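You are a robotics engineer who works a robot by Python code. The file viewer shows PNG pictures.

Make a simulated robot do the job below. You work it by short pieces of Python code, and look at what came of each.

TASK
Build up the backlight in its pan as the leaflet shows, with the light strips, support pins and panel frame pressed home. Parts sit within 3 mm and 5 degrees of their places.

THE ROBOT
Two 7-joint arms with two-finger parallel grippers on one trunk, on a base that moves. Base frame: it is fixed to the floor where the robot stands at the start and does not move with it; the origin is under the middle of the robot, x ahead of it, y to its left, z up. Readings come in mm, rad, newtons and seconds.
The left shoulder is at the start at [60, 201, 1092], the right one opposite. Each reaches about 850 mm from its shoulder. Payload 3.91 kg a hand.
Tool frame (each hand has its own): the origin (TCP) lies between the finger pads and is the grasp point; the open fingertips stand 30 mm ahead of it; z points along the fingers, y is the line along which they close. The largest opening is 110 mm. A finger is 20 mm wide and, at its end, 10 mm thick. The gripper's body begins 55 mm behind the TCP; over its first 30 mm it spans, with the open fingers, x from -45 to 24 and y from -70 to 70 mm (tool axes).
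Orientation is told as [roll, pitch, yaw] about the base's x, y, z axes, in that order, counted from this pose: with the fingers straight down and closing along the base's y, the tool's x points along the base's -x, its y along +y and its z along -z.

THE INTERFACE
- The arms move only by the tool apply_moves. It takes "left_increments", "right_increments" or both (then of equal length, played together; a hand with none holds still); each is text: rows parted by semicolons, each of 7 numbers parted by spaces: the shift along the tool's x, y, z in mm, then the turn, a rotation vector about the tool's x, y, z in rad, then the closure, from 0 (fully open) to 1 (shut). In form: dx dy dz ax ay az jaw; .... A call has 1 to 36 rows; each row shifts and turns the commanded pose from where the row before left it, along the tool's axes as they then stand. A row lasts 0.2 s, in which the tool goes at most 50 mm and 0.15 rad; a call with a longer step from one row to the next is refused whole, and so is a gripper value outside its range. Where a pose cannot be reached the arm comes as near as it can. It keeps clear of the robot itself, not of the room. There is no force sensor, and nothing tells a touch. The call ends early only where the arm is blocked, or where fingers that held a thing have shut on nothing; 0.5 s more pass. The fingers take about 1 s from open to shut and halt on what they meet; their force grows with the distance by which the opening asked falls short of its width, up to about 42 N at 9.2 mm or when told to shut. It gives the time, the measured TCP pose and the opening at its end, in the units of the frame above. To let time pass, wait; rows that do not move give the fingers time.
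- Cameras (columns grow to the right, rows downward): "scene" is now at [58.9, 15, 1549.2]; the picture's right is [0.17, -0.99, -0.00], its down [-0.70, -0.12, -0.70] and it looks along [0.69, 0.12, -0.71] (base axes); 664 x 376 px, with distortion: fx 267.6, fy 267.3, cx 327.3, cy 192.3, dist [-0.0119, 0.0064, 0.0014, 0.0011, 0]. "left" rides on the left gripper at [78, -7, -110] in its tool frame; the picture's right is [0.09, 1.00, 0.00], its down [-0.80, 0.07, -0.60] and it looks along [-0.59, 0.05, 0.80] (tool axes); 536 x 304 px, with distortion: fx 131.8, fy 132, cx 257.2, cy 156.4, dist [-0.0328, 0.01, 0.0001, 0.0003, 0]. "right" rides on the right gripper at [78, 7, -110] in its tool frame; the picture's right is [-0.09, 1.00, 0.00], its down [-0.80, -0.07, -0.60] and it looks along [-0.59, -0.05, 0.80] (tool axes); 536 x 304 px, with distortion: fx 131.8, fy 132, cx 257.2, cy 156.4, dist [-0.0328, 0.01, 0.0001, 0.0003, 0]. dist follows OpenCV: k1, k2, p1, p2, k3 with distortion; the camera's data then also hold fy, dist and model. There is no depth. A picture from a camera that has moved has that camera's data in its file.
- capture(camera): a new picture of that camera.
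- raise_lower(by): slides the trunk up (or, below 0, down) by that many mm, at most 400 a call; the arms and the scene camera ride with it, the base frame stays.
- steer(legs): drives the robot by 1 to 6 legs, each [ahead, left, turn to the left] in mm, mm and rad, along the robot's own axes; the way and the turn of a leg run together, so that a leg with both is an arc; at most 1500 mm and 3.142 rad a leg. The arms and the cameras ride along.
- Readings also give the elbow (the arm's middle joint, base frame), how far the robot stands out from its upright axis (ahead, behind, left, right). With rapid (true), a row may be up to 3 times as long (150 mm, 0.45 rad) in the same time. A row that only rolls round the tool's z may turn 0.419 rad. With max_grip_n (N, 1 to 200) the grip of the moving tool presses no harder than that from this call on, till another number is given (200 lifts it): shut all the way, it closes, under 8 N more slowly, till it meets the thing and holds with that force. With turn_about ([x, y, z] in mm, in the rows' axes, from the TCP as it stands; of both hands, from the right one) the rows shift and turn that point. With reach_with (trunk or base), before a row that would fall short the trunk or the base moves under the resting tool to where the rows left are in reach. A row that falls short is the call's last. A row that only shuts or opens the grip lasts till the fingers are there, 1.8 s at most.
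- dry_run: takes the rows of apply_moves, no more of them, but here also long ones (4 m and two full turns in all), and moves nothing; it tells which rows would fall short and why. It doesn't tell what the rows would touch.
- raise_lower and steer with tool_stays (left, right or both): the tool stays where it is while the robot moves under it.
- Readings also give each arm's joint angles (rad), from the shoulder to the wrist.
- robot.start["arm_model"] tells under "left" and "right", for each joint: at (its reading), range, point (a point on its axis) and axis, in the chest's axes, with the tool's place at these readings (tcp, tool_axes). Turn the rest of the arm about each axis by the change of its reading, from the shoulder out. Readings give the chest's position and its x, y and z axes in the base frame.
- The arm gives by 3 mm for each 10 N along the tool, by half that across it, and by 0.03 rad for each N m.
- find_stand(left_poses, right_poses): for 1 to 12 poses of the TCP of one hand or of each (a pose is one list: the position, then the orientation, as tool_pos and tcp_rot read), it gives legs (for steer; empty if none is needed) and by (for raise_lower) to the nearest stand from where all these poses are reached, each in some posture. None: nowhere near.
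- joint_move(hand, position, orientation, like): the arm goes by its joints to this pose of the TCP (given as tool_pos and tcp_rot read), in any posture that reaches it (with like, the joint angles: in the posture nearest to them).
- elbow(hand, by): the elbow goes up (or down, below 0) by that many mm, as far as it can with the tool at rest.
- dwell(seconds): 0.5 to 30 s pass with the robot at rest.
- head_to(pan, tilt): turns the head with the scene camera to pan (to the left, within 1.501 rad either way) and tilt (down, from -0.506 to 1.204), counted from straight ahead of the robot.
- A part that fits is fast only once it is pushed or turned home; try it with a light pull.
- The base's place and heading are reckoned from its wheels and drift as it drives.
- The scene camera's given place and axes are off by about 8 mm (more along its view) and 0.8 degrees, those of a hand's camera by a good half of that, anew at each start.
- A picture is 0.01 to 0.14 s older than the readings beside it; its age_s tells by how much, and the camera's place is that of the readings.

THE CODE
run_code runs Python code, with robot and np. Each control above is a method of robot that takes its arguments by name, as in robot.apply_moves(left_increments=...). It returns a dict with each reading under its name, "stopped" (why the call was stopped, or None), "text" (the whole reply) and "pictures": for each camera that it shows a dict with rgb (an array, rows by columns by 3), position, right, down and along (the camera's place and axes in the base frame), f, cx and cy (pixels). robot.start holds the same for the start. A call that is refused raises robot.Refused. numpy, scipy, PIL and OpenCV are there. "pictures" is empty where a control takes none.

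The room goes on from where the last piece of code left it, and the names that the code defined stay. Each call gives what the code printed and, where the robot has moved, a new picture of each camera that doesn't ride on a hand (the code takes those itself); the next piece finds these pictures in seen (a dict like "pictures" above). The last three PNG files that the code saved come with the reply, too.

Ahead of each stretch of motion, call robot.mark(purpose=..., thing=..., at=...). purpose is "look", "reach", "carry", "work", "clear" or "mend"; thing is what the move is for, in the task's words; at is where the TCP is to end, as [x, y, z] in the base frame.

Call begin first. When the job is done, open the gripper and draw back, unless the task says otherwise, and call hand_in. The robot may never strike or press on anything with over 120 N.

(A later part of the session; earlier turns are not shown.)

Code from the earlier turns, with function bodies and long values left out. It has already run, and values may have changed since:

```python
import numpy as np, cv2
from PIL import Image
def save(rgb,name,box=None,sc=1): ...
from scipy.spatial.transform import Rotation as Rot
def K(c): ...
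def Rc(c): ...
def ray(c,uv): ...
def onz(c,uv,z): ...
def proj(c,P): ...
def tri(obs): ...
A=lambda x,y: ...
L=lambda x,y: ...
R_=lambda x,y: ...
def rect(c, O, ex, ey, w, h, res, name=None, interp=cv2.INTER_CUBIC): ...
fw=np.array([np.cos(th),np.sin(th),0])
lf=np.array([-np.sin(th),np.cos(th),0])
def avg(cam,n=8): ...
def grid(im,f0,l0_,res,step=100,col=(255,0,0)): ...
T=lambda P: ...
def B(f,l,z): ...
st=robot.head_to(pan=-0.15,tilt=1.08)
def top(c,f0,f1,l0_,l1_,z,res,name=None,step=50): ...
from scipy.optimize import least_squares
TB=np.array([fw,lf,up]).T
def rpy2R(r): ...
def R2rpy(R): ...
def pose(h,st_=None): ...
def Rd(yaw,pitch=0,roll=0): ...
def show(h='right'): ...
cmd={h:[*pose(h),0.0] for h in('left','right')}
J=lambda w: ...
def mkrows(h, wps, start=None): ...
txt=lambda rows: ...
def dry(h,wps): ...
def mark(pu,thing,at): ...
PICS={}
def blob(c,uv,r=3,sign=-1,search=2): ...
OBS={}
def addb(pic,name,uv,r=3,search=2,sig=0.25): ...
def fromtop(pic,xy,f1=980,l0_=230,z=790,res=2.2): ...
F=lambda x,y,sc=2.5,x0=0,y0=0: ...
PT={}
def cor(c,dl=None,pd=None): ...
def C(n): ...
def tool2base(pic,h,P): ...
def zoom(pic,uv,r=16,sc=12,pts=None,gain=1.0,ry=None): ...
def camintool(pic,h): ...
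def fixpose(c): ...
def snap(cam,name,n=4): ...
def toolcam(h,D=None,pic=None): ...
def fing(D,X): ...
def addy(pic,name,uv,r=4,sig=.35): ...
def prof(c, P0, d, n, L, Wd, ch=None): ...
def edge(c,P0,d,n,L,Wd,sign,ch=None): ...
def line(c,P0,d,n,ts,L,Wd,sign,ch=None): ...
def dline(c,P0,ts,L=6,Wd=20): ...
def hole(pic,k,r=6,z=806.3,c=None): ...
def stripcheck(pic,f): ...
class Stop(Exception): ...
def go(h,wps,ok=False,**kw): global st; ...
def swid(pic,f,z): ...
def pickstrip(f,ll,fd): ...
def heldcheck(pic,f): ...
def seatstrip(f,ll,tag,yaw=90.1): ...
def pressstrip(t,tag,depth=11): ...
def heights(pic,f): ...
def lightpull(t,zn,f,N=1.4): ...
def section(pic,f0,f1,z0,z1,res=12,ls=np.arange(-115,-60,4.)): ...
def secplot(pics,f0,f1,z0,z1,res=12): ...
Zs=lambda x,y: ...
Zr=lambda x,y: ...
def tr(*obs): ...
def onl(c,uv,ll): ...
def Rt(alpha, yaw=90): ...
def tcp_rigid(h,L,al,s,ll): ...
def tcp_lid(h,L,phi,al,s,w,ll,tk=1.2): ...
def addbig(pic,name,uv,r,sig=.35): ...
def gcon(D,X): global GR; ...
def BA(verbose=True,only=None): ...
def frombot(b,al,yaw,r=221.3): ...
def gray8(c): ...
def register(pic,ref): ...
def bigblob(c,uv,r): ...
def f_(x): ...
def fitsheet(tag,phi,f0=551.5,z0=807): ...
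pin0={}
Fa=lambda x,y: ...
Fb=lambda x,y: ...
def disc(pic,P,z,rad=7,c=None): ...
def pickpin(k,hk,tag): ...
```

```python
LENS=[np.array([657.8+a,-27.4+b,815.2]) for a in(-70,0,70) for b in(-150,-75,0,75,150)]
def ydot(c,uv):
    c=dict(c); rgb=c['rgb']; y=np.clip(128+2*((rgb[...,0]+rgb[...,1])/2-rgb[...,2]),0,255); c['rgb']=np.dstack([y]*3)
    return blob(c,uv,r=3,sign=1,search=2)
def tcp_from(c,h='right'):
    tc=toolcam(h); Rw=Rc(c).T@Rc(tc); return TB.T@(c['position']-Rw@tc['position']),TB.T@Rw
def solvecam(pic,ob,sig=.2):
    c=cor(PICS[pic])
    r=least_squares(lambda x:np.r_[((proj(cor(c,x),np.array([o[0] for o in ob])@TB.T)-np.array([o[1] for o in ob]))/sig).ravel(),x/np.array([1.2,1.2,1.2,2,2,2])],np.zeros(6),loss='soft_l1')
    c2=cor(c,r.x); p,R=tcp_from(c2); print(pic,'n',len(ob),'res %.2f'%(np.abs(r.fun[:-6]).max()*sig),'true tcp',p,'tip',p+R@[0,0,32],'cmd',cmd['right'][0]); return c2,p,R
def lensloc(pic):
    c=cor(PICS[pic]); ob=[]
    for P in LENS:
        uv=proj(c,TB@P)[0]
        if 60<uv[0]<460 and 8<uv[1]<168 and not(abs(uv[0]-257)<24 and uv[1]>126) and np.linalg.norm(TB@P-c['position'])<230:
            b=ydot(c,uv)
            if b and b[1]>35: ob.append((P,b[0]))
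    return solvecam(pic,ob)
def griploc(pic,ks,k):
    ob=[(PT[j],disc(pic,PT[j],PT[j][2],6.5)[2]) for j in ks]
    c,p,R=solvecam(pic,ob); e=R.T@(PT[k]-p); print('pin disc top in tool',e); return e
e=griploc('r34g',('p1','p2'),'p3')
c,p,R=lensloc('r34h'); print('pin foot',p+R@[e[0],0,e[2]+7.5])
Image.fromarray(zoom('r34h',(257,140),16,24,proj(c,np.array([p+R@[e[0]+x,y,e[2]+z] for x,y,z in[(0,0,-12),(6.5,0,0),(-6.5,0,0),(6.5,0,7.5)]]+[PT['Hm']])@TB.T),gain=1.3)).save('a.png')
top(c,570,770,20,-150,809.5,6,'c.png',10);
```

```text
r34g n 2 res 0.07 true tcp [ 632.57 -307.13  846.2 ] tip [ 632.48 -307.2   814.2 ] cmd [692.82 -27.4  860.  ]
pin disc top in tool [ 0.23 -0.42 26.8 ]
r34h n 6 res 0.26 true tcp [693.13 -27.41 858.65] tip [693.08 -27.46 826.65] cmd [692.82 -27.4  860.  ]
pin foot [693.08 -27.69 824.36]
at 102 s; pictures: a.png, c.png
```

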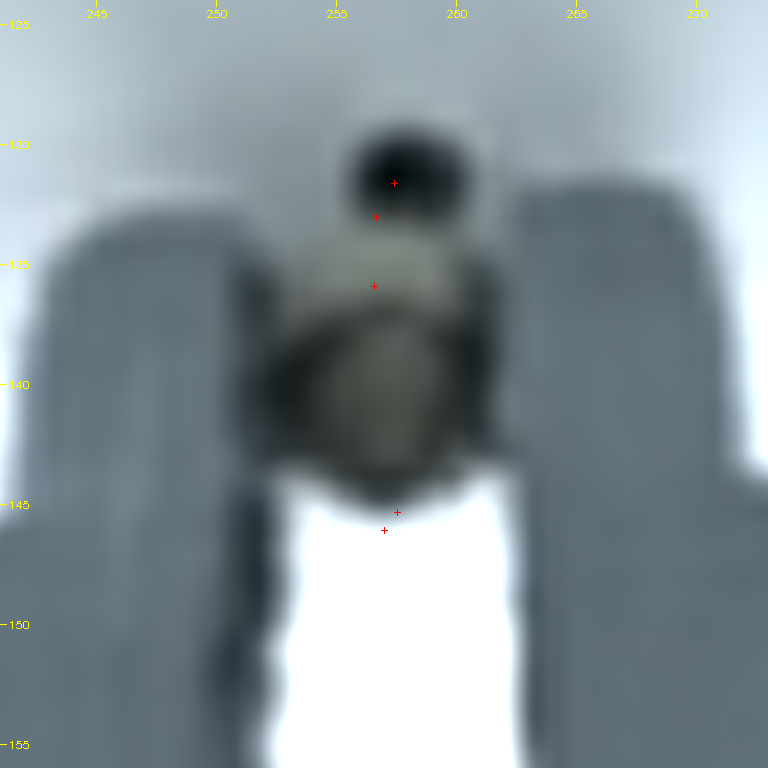

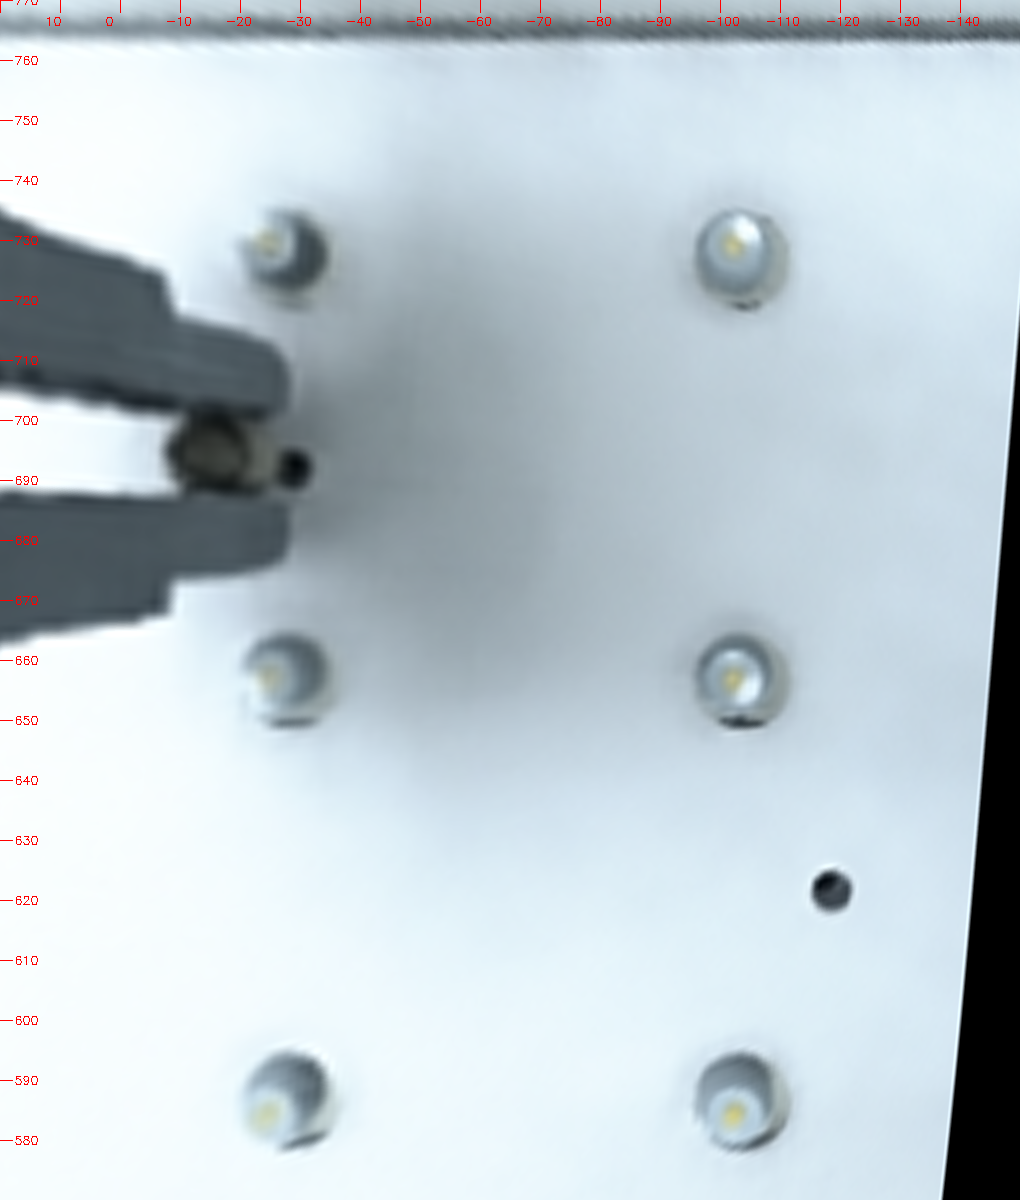

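```python
def seatpin(hk,e,tag,depth=8.5):
    c,p,R=lensloc(tag+'h'); foot=p+R@[e[0],0,e[2]+7.5]
    t=cmd['right'][0]+np.array([PT[hk][0]-.1,PT[hk][1]-.1,810])-foot
    mark('work','support pin',t)
    go('right',[(t+[0,0,7],None,None,7),(t-[0,0,depth],None,None,3)])
    snap('right',tag+'p'); c,p,R=lensloc(tag+'p'); print('foot',p+R@[e[0],0,e[2]+7.5])
    return t,c,p,R
t,c,p,R=seatpin('Hm',e,'r34')
Image.fromarray(zoom('r34p',(257,140),16,24,proj(c,np.array([p+R@[e[0]+x,y,e[2]+z] for x,y,z in[(0,0,-12),(6.5,0,0),(-6.5,0,0),(6.5,0,7.5)]]+[PT['Hm']])@TB.T),gain=1.3)).save('a.png')
top(c,570,770,20,-150,809.5,5,'c.png',10);
```

```text
r34h n 6 res 0.26 true tcp [693.13 -27.41 858.65] tip [693.08 -27.46 826.65] cmd [692.82 -27.4  860.  ]
right pos [691.99 -26.17 844.  ] rpy [ 0.11  0.17 90.07] w 11.2 err [-0.47  1.04  6.86] [-0.17  0.11  0.07] t 103.9
r34p n 6 res 0.24 true tcp [693.05 -27.05 843.26] tip [693.09 -27.16 811.26] cmd [692.46 -27.21 837.14]
foot [693.1  -27.39 808.96]
at 104 s; pictures: scene, a.png, c.png
```

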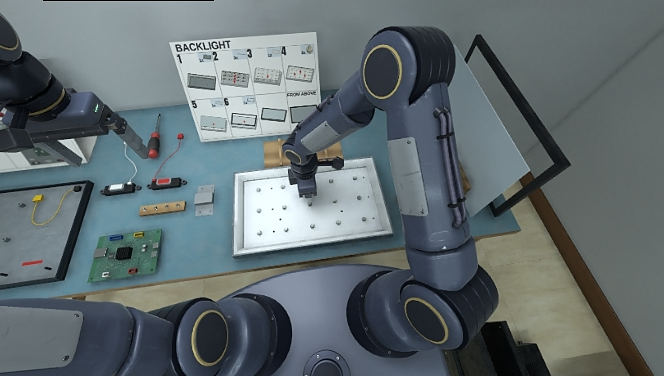

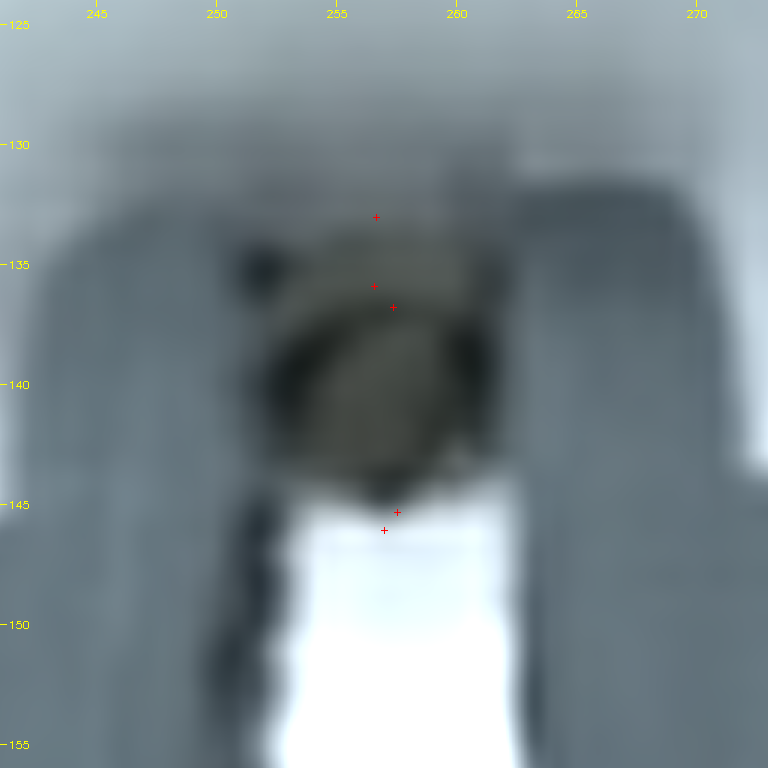

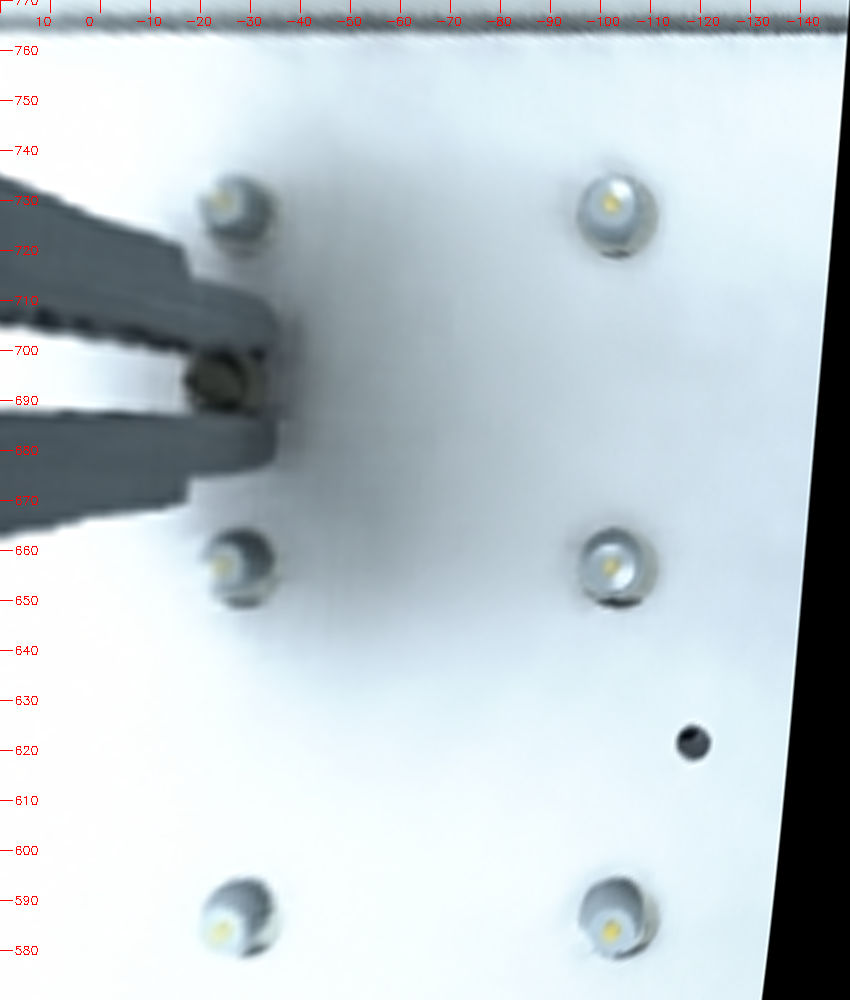

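```python
def pullpin(t,e,tag,N=1.4):
    n=t-[0,0,2.2]
    go('right',[(n,None,None,4),(n,None,J(19),4)],ok=True)
    n=cmd['right'][0].copy()
    go('right',[(n,None,1.0,4)],max_grip_n=N); snap('right',tag+'q'); lensloc(tag+'q')
    go('right',[(n+[0,0,4.8],None,None,1.6)],ok=True); snap('right',tag+'r'); lensloc(tag+'r')
    ims=[]
    for s_ in 'qr':
        tc=toolcam('right'); ims.append(zoom(tag+s_,(257,140),14,24,proj(tc,[[e[0]+x,y,e[2]+z] for x,y,z in[(0,0,-12),(6.5,0,0),(-6.5,0,0),(6.5,0,7.5)]]),gain=1.4))
    Image.fromarray(np.hstack(ims)).save('a.png')
pullpin(t,e,'r34')
```

```text
right pos [691.82 -27.01 843.7 ] rpy [ 0.29  0.23 90.07] w 19.1 err [-0.65  0.2   0.26] [-0.23  0.29  0.07] t 105.0
right pos [692.5 -27.8 843.9] rpy [ 0.4  -0.11 89.95] w 12.4 err [ 0.04 -0.59  0.46] [ 0.11  0.4  -0.05] t 105.8
r34q n 6 res 0.22 true tcp [693.18 -27.64 843.22] tip [693.05 -27.57 811.22] cmd [692.46 -27.21 843.44]
right pos [692.76 -27.95 846.  ] rpy [ 0.34 -0.17 90.07] w 12.8 err [ 0.29 -0.75 -2.24] [0.17 0.34 0.07] t 106.6
r34r n 6 res 0.18 true tcp [693.06 -27.83 846.  ] tip [692.95 -27.71 814.  ] cmd [692.46 -27.21 848.24]
at 107 s; pictures: scene, a.png
```

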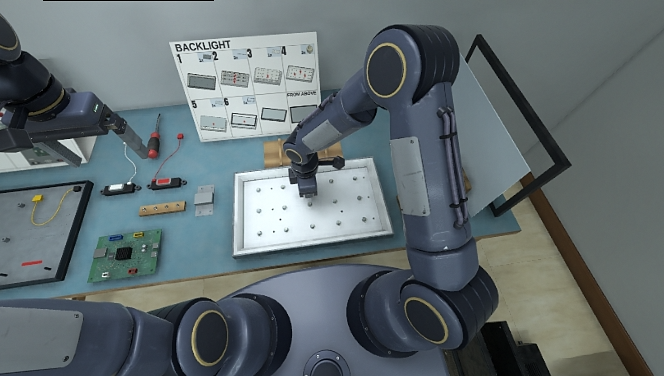

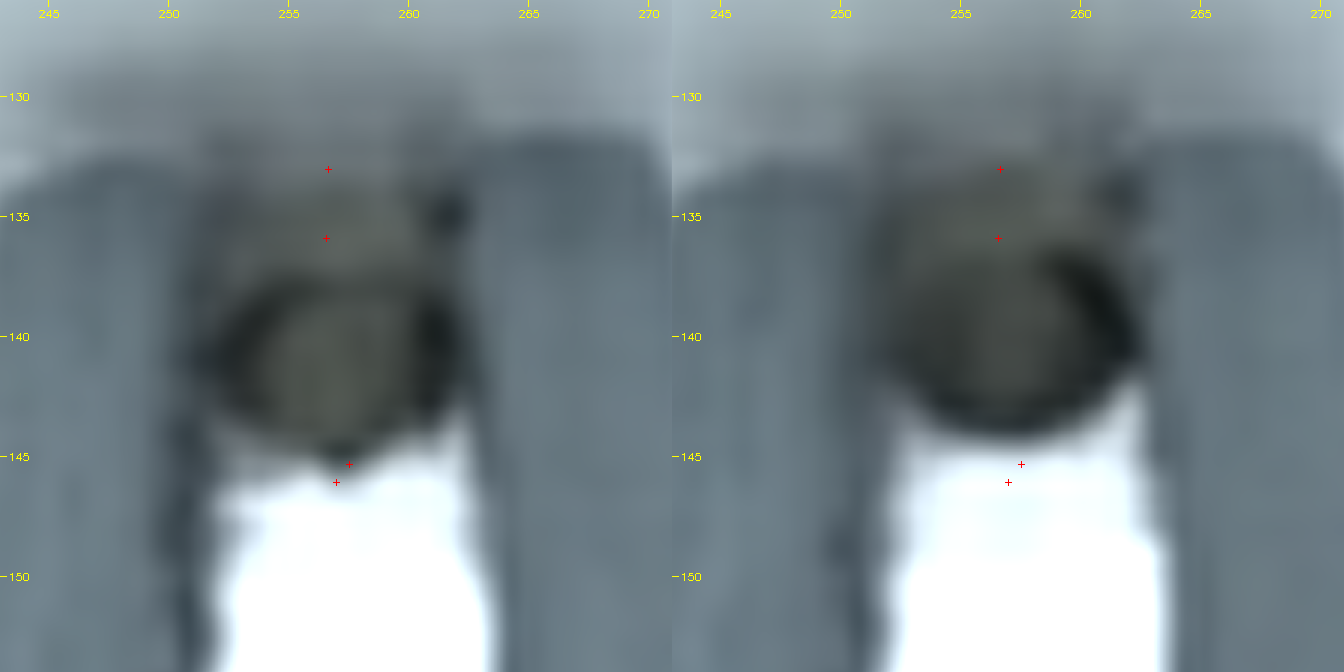

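```python
def topin(k):
    n=cmd['right'][0].copy(); g=np.array([PT[k][0],PT[k][1],868.]); d=(g-n)*[1,1,0]; d/=np.linalg.norm(d)
    mark('clear','support pin',n+[0,0,30])
    go('right',[(n,None,J(26),4)],max_grip_n=35)
    mark('reach','support pin',g-[0,0,22])
    return [(n+[0,0,25],None,None,25),(n+d*30+[0,0,42],None,None,40),(g-d*35+[0,0,22],None,None,46),(g-d*6+[0,0,12],None,None,40),(g,None,None,20)]
def pickpin(k,hk,tag,pre):
    g=np.array([PT[k][0],PT[k][1],846.])
    go('right',pre+[(g+[0,0,7],Rd(90),None,20),(g,None,None,7),(g,None,1.0,5)],max_grip_n=35)
    snap('right',tag+'g')
    assert 9<st['right_width']<15
    t=np.array([PT[hk][0],PT[hk][1],860.]); d=(t-g)*[1,1,0]; d/=np.linalg.norm(d)
    mark('carry','support pin',t-[0,0,16])
    go('right',[(g+[0,0,14],None,None,8),(g+d*4+[0,0,36],None,None,30),(g+d*35+[0,0,48],None,None,40),(t-d*35+[0,0,30],None,None,46),(t-d*6+[0,0,18],None,None,40),(t,None,None,20)])
    snap('right',tag+'h')
pickpin('p2','Hl','r35',topin('p2'))
e=griploc('r35g',('p1',),'p2')
def pinview(pic,e,hk):
    c,p,R=lensloc(pic); print('pin foot',p+R@[e[0],0,e[2]+7.5],'hole',PT[hk])
    Image.fromarray(zoom(pic,(257,140),14,24,proj(c,np.array([p+R@[e[0]+x,y,e[2]+z] for x,y,z in[(0,0,-12),(6.5,0,0),(-6.5,0,0),(6.5,0,7.5)]]+[PT[hk]])@TB.T),gain=1.3)).save('a.png')
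    top(c,560,760,PT[hk][1]+50,PT[hk][1]-120,809.5,5,'c.png',10)
pinview('r35h',e,'Hl')
```

```text
right pos [693.6  -26.24 849.3 ] rpy [ 0.34 -0.17 90.07] w 25.7 err [1.14 0.97 1.06] [0.17 0.34 0.07] t 107.4
right pos [ 592.33 -308.84  847.1 ] rpy [ 0.29 -0.06 90.07] w 11.3 err [-0.54 -1.61  1.1 ] [0.06 0.29 0.07] t 111.4
right pos [622.73  63.89 860.5 ] rpy [ 0.29 -0.06 90.07] w 11.3 err [-0.21  1.15  0.5 ] [0.06 0.29 0.07] t 114.4
r35g n 1 res 0.02 true tcp [ 592.44 -308.29  847.41] tip [ 592.28 -308.26  815.41] cmd [622.94  62.74 860.  ]
pin disc top in tool [-1.02 -0.58 27.97]
r35h n 7 res 0.26 true tcp [623.91  62.53 859.09] tip [623.79  62.51 827.09] cmd [622.94  62.74 860.  ]
pin foot [623.77  63.53 823.61] hole [622.94  62.74 806.7 ]
at 114 s; pictures: scene, a.png, c.png
```

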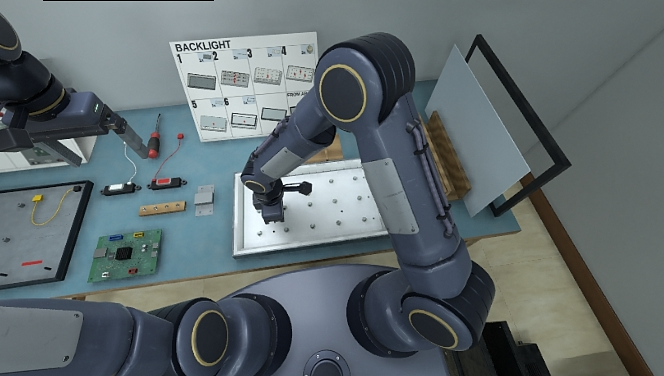

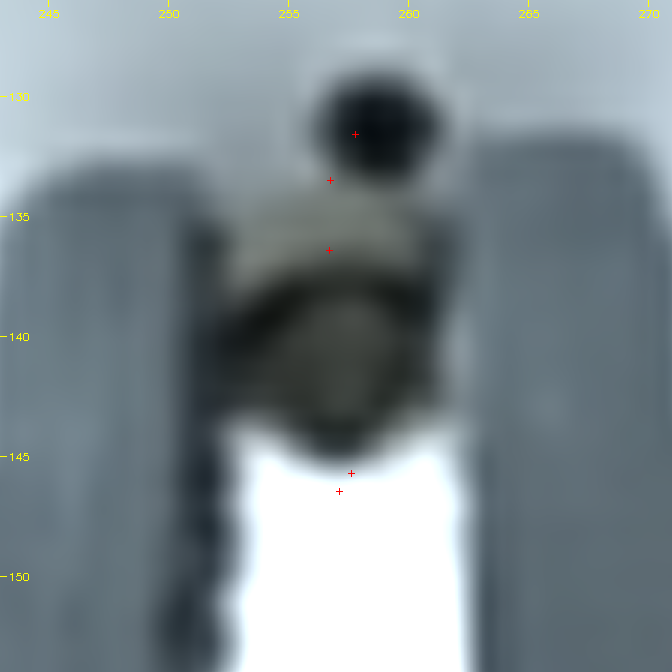

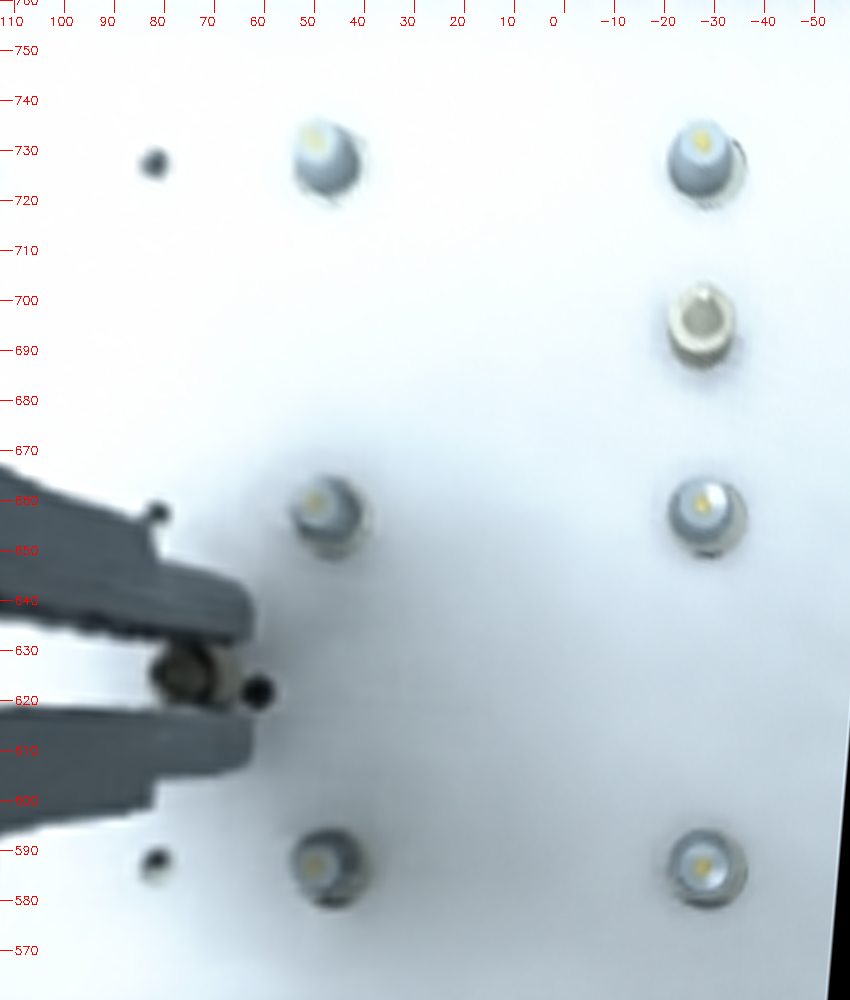

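```python
e=np.array([-.6,0,27.4])
t,c,p,R=seatpin('Hl',e,'r35',9)
pullpin(t,e,'r35')
```

```text
r35h n 7 res 0.26 true tcp [623.91  62.53 859.09] tip [623.79  62.51 827.09] cmd [622.94  62.74 860.  ]
right pos [622.51  61.66 845.2 ] rpy [-0.06 -0.11 89.95] w 11.4 err [ 0.5  -0.61  8.39] [ 0.11 -0.06 -0.05] t 116.2
r35p n 6 res 0.39 true tcp [622.94  61.88 844.58] tip [622.98  61.93 812.58] cmd [622.01  62.27 836.81]
foot [622.98  62.53 809.68]
right pos [621.74  62.14 844.  ] rpy [ 0.11  0.11 90.13] w 19.0 err [-0.26 -0.13  0.39] [-0.11  0.11  0.13] t 117.3
right pos [622.73  62.58 844.8 ] rpy [-0.11  0.11 90.01] w 12.5 err [0.72 0.31 1.19] [-0.11 -0.11  0.01] t 119.0
r35q n 6 res 0.33 true tcp [622.71  61.99 843.89] tip [622.77  61.9  811.89] cmd [622.01  62.27 843.61]
right pos [622.18  61.52 847.3 ] rpy [ 0.11  0.23 89.9 ] w 12.3 err [ 0.17 -0.75 -1.11] [-0.23  0.11 -0.1 ] t 120.1
r35r n 6 res 0.44 true tcp [622.49  61.86 846.45] tip [622.4   61.72 814.45] cmd [622.01  62.27 848.41]
at 120 s; pictures: scene, a.png
```

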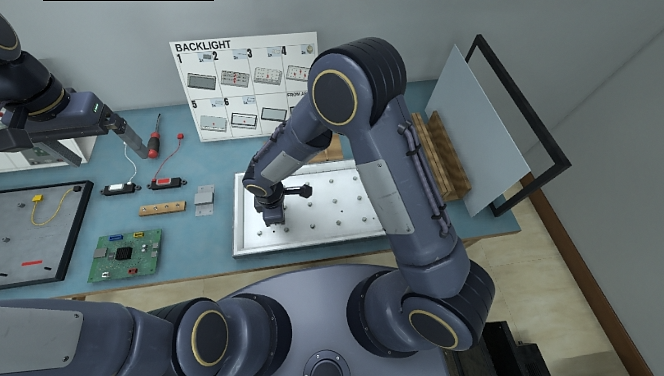

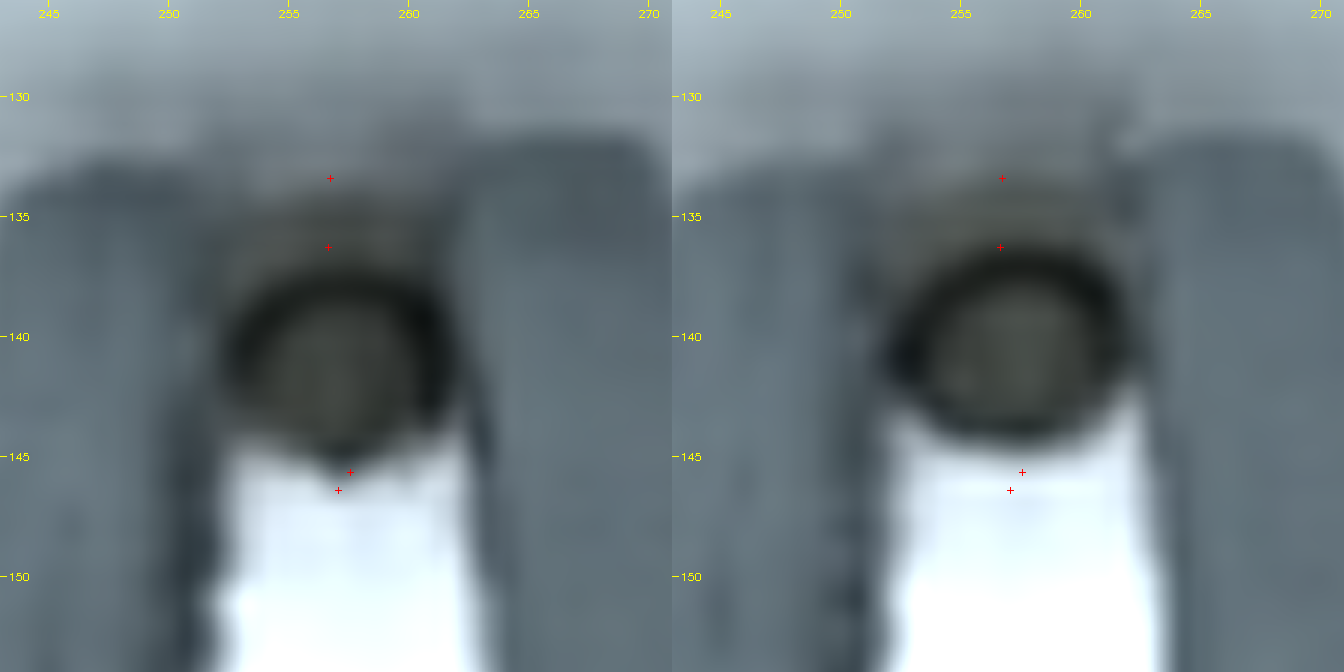

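```python
pickpin('p1','Hr','r36',topin('p1'))
p,R=pose('right',PICS['r36g']['st']); print('by reading',R.T@(PT['p1']-p))
e=np.array([-.3,0,27.2]); pinview('r36h',e,'Hr')
tc=toolcam('right'); Image.fromarray(np.hstack([zoom(k,(257,140),10,24,proj(tc,[[e[0]+x,y,e[2]+z] for x,y,z in[(0,0,-12),(6.5,0,0),(-6.5,0,0),(6.5,0,7.5)]]),gain=1.4) for k in('r34h','r35h','r36h')])).save('a.png')
```

```text
right pos [621.66  61.25 848.8 ] rpy [ 0.23  0.34 89.9 ] w 25.7 err [-0.35 -1.02  0.39] [-0.34  0.23 -0.1 ] t 120.8
right pos [ 552.48 -308.69  845.6 ] rpy [ 0.23  0.11 90.01] w 10.8 err [-0.22 -1.46 -0.4 ] [-0.11  0.23  0.01] t 125.3
right pos [ 621.49 -115.79  861.3 ] rpy [ 0.52  0.06 90.13] w 10.8 err [-0.99  1.43  1.3 ] [-0.06  0.52  0.13] t 127.6
by reading [-1.51 -0.33 26.  ]
r36h n 6 res 0.24 true tcp [ 622.84 -116.26  859.69] tip [ 622.61 -116.33  827.69] cmd [ 622.48 -117.22  860.  ]
pin foot [ 622.59 -116.04  824.99] hole [ 622.48 -117.22  806.63]
at 128 s; pictures: scene, c.png, a.png
```

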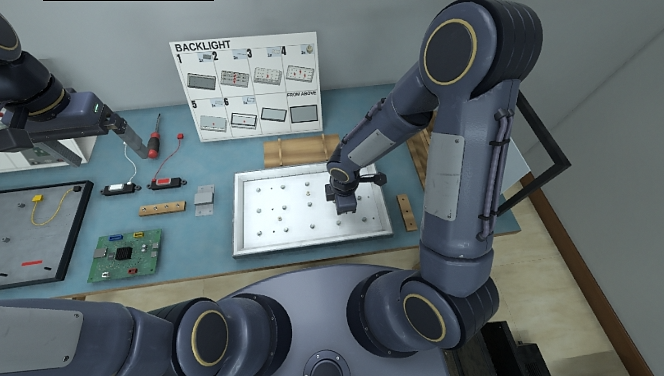

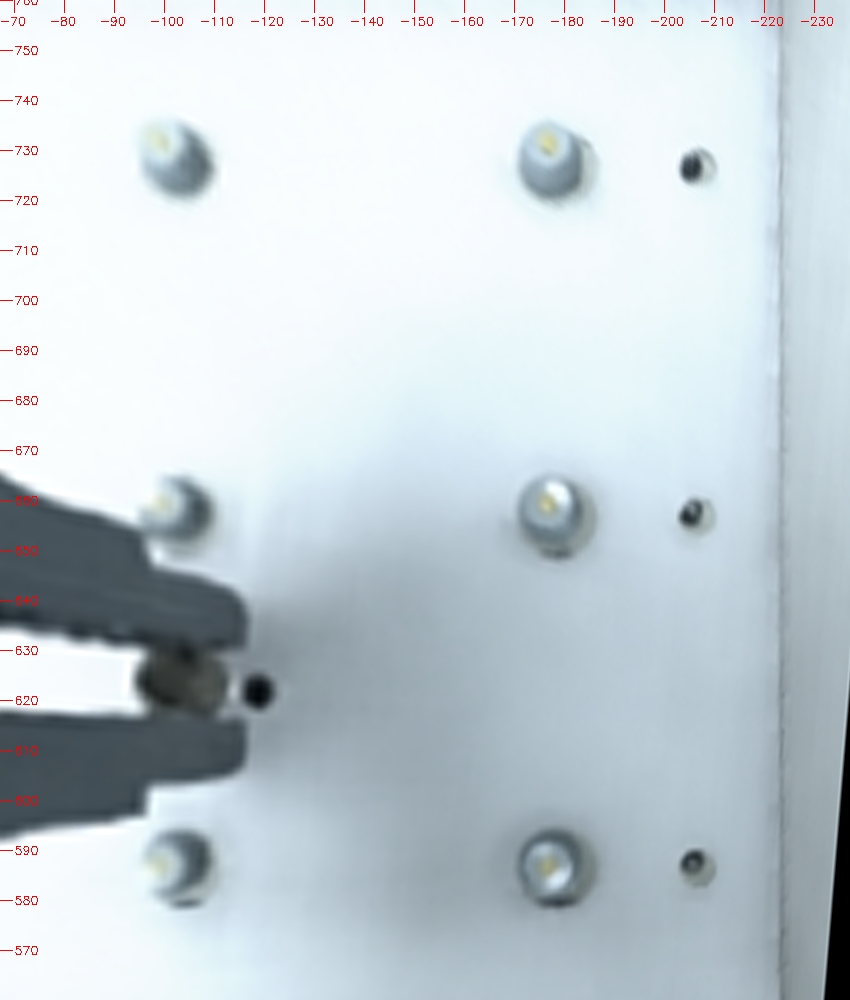

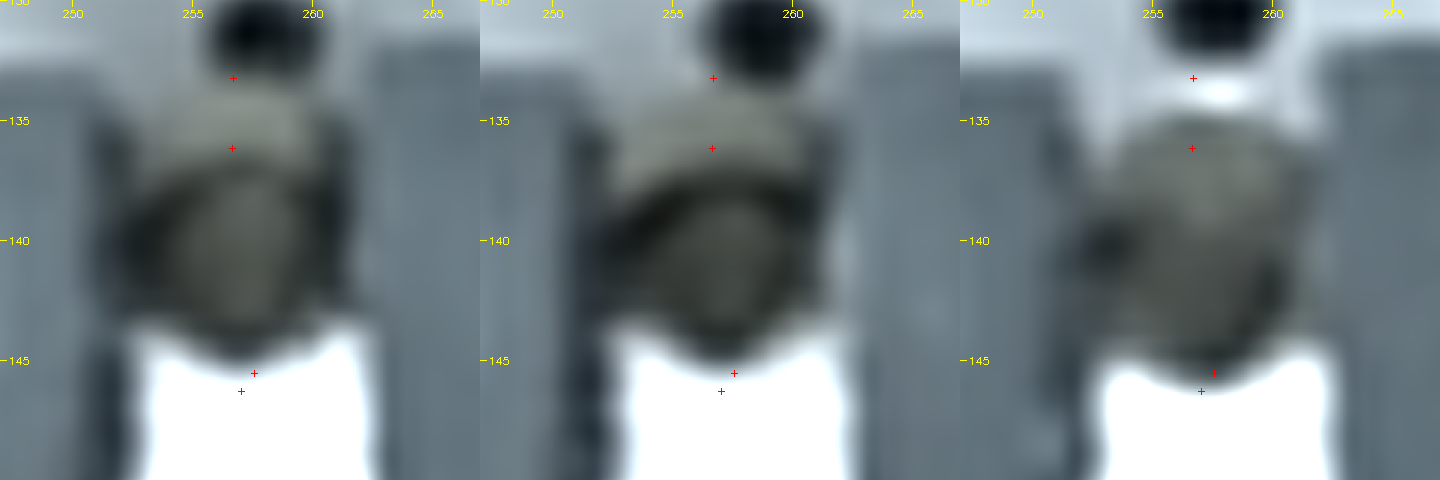

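```python
e=np.array([-.95,0,26.4])
t,c,p,R=seatpin('Hr',e,'r36',9)
Image.fromarray(zoom('r36p',(257,140),14,24,proj(tc,[[e[0]+x,y,e[2]+z] for x,y,z in[(0,0,-12),(6.5,0,0),(-6.5,0,0),(6.5,0,7.5)]]),gain=1.4)).save('b.png')
pullpin(t,e,'r36')
```

```text
r36h n 6 res 0.24 true tcp [ 622.84 -116.26  859.69] tip [ 622.61 -116.33  827.69] cmd [ 622.48 -117.22  860.  ]
right pos [ 622.9  -117.86  844.3 ] rpy [ 0.11 -0.06 90.01] w 10.8 err [0.64 1.29 9.09] [0.06 0.11 0.01] t 129.4
r36p n 6 res 0.25 true tcp [ 623.03 -118.6   842.99] tip [ 623.02 -118.63  810.99] cmd [ 622.26 -119.15  835.21]
foot [ 623.01 -117.68  809.09]
right pos [ 621.06 -119.66  841.7 ] rpy [ 0.17 -0.06 90.01] w 19.1 err [-1.2  -0.51 -0.31] [0.06 0.17 0.01] t 130.5
right pos [ 622.34 -118.57  843.4 ] rpy [ 0.11  0.06 90.01] w 13.2 err [0.08 0.58 1.39] [-0.06  0.11  0.01] t 135.7
r36q n 6 res 0.23 true tcp [ 622.72 -119.4   841.32] tip [ 622.72 -119.47  809.32] cmd [ 622.26 -119.15  842.01]
right pos [ 622.25 -118.52  845.7 ] rpy [ 0.11  0.06 90.01] w 11.9 err [-0.01  0.64 -1.11] [-0.06  0.11  0.01] t 138.4
r36r n 6 res 0.38 true tcp [ 622.48 -119.59  844.87] tip [ 622.46 -119.7   812.87] cmd [ 622.26 -119.15  846.81]
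at 138 s; pictures: scene, b.png, a.png
```

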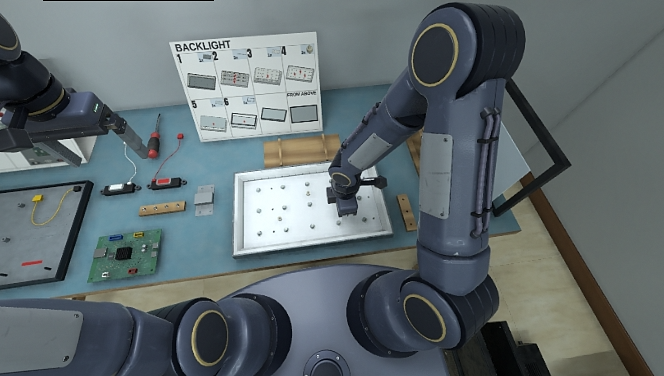

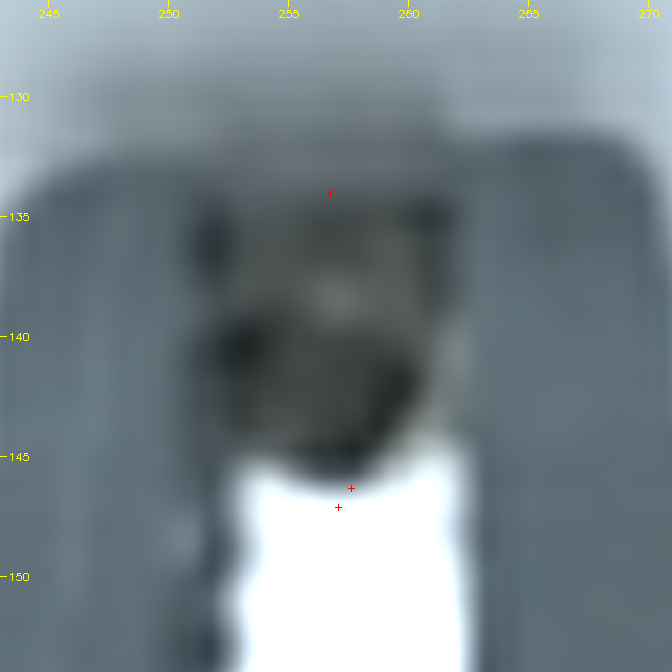

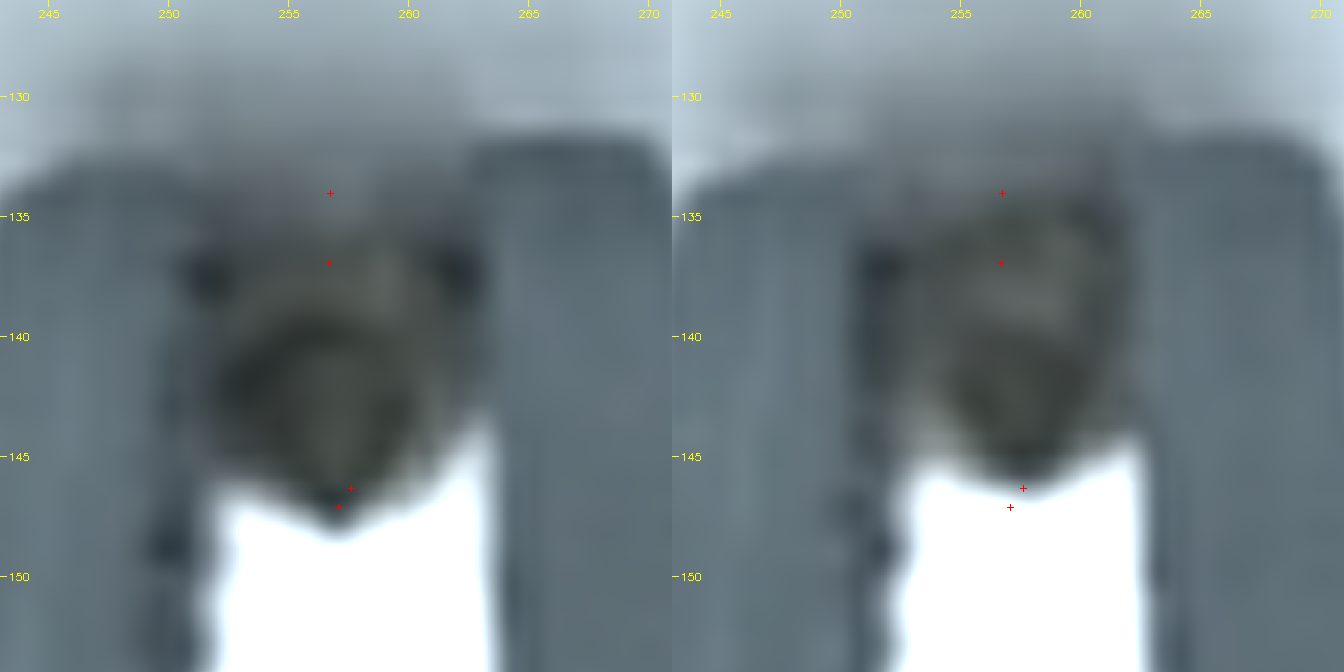

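```python
n=cmd['right'][0].copy()
go('right',[(n+[0,0,2.2],None,None,1.2)],ok=True); snap('right','r36s'); lensloc('r36s')
Image.fromarray(np.hstack([zoom(k,(257,140),14,24,proj(tc,[[e[0]+x,y,e[2]+z] for x,y,z in[(0,0,-12),(6.5,0,0),(-6.5,0,0),(6.5,0,7.5)]]),gain=1.4) for k in('r36r','r36s')])).save('a.png')
# diffuser and frame corners
print('dif top near',tr(('s2',Zs(950,993)),('r1',Zr(550,89))))
print('dif bot near',tr(('s2',Zs(538,1324)),('r1',Zr(845,226))))
print('dif top far',tr(('s2',Zs(422,105)),('r24',F(1091,247))))
Image.fromarray(zoom('s31',(490,128),96,6,ry=100,gain=1.3)).save('b.png')
```

```text
right pos [ 620.83 -119.27  848.3 ] rpy [ 0.17 -0.06 90.01] w 11.9 err [-1.43 -0.12 -0.71] [0.06 0.17 0.01] t 139.1
r36s n 6 res 0.31 true tcp [ 622.59 -119.78  846.1 ] tip [ 622.55 -119.84  814.1 ] cmd [ 622.26 -119.15  849.01]
dif top near (array([ 547.5 , -488.8 , 1063.62]), [array([-0.4, -0.1]), array([-0.4, -0.4])])
dif bot near (array([ 547.28, -485.74,  813.  ]), [array([-0.4, -0.2]), array([-0.3, -0.3])])
dif top far (array([ 983.21, -494.15, 1060.63]), [array([-0.2,  0.1]), array([-0.4,  0. ])])
at 139 s; pictures: scene, a.png, b.png
```

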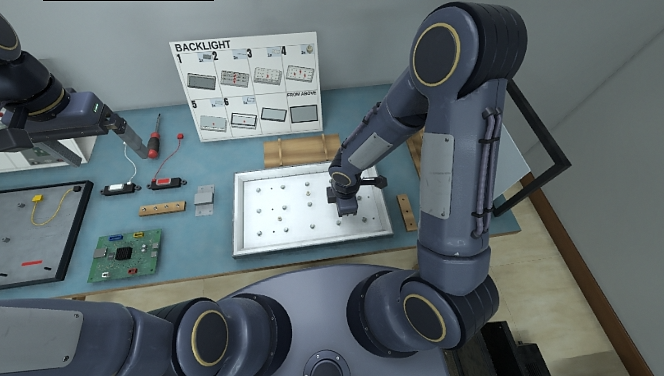

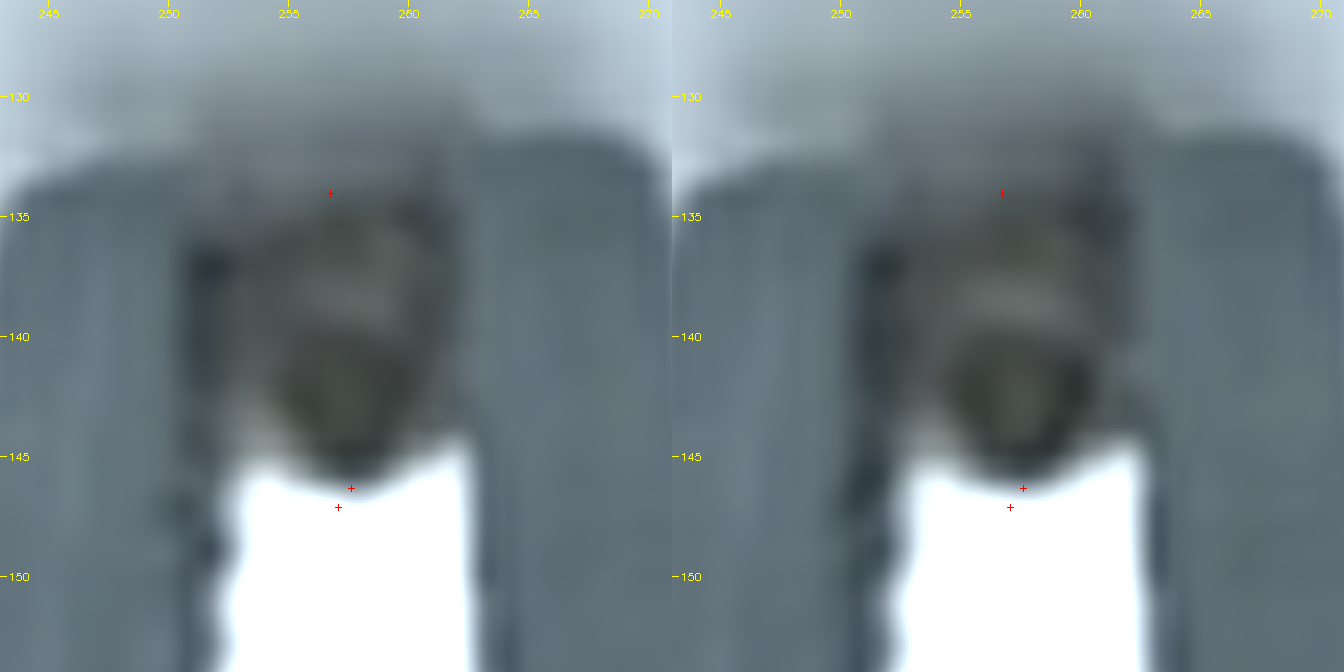

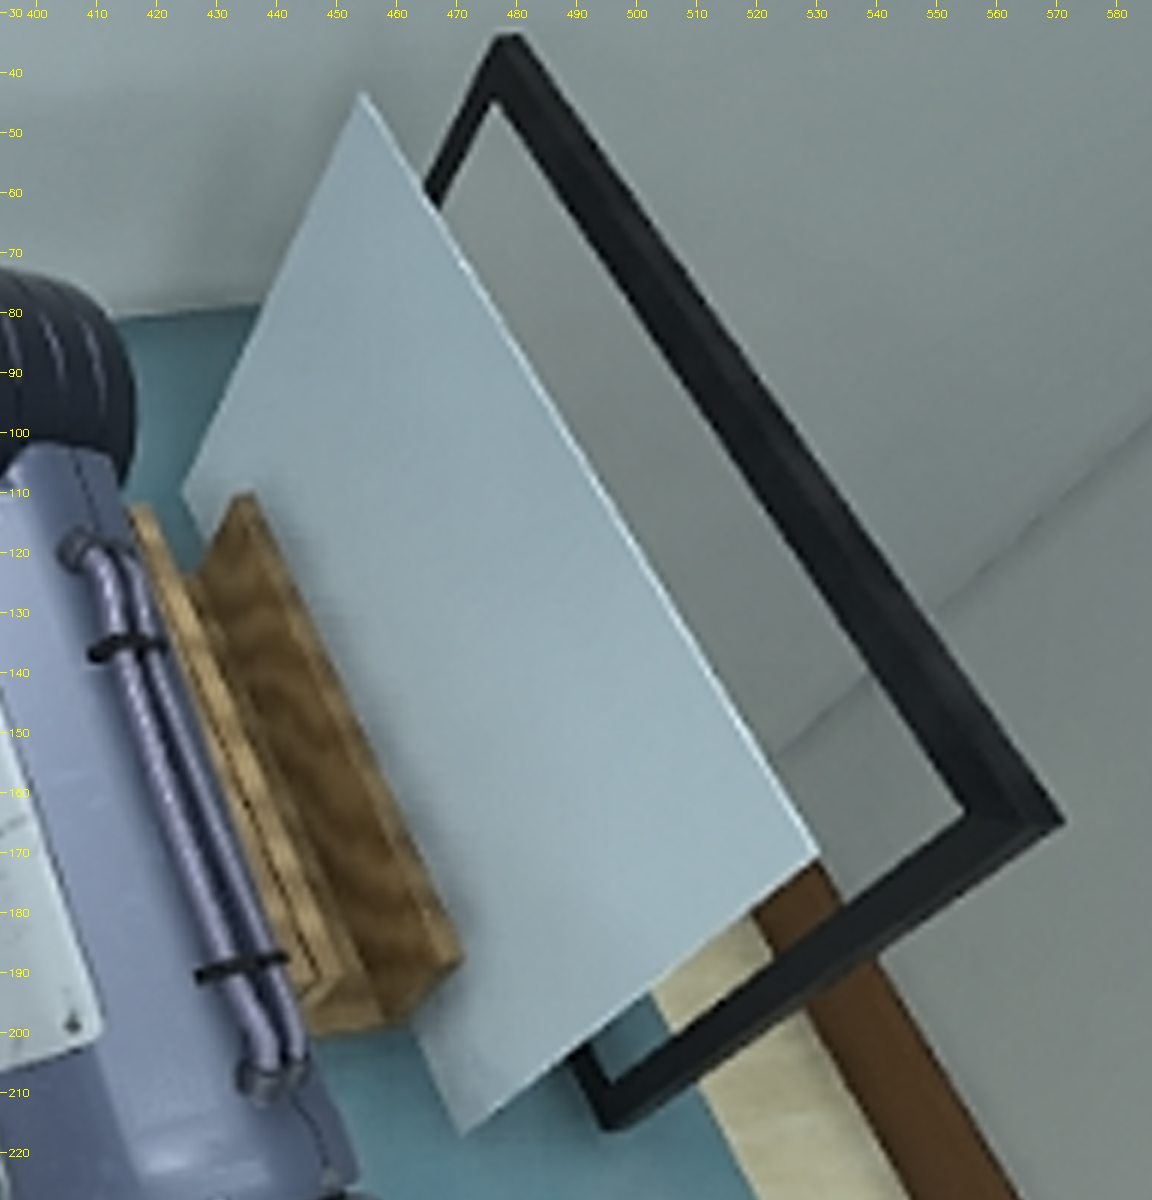

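```python
def relmove(a,b):
    ca=lensloc(a)[0]; ga,gb=gray8(PICS[a]),gray8(PICS[b])
    P=[p for p in LENS+[PT['R1'],PT['R2'],PT['R3']] if p[1]<-90]; P=np.array(P)@TB.T
    p0=proj(ca,P).astype(np.float32); p1,ok,er=cv2.calcOpticalFlowPyrLK(ga,gb,p0,None,winSize=(15,15),maxLevel=1)
    r=least_squares(lambda x:np.r_[((proj(cor(ca,x),P)-p1)/.08).ravel(),x/np.array([5,5,5,2,2,2])],np.zeros(6),loss='soft_l1')
    pa,Ra=tcp_from(ca); pb,Rb=tcp_from(cor(ca,r.x)); print(a,b,'tip moved',pb+Rb@[0,0,30]-pa-Ra@[0,0,30],np.abs(r.fun).max())
for a,b in(('r34q','r34r'),('r35q','r35r'),('r36p','r36q'),('r36q','r36r'),('r36r','r36s'),('r36p','r36s')): relmove(a,b)
```

```text
r34q n 6 res 0.22 true tcp [693.18 -27.64 843.22] tip [693.05 -27.57 811.22] cmd [ 622.26 -119.15  849.01]
r34q r34r tip moved [-0.01 -0.01 -0.  ] 27.859489597678788
r35q n 6 res 0.33 true tcp [622.71  61.99 843.89] tip [622.77  61.9  811.89] cmd [ 622.26 -119.15  849.01]
r35q r35r tip moved [-0. -0. -0.] 0.2867594506824389
r36p n 6 res 0.25 true tcp [ 623.03 -118.6   842.99] tip [ 623.02 -118.63  810.99] cmd [ 622.26 -119.15  849.01]
r36p r36q tip moved [-0.17 -0.92 -1.57] 13.125710511688382
r36q n 6 res 0.23 true tcp [ 622.72 -119.4   841.32] tip [ 622.72 -119.47  809.32] cmd [ 622.26 -119.15  849.01]
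r36q r36r tip moved [-0.3  -0.27  3.58] 7.916502759511346
r36r n 6 res 0.38 true tcp [ 622.48 -119.59  844.87] tip [ 622.46 -119.7   812.87] cmd [ 622.26 -119.15  849.01]
r36r r36s tip moved [-0.   -0.07  0.89] 1.8119074210188657
r36p n 6 res 0.25 true tcp [ 623.03 -118.6   842.99] tip [ 623.02 -118.63  810.99] cmd [ 622.26 -119.15  849.01]
r36p r36s tip moved [-0.42 -1.21  2.92] 5.389677791252723
at 139 s; pictures: none, as the robot has not moved
```

```python
n=cmd['right'][0].copy()
go('right',[(n+[0,0,1.8],None,None,1.0)],ok=True); snap('right','r36t'); relmove('r36s','r36t'); lensloc('r36t')
Image.fromarray(np.hstack([zoom(k,(257,140),14,24,proj(tc,[[e[0]+x,y,e[2]+z] for x,y,z in[(0,0,-12),(6.5,0,0),(-6.5,0,0),(6.5,0,7.5)]]),gain=1.4) for k in('r36s','r36t')])).save('a.png')
```

```text
right pos [ 621.44 -118.12  848.7 ] rpy [ 0.29  0.23 90.13] w 11.9 err [-0.82  1.03 -2.11] [-0.23  0.29  0.13] t 139.8
r36s n 6 res 0.31 true tcp [ 622.59 -119.78  846.1 ] tip [ 622.55 -119.84  814.1 ] cmd [ 622.26 -119.15  850.81]
r36s r36t tip moved [-0.03  0.01  1.49] 1.847405004814462
r36t n 6 res 0.42 true tcp [ 622.64 -119.6   847.64] tip [ 622.52 -119.79  815.64] cmd [ 622.26 -119.15  850.81]
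at 140 s; pictures: scene, a.png
```

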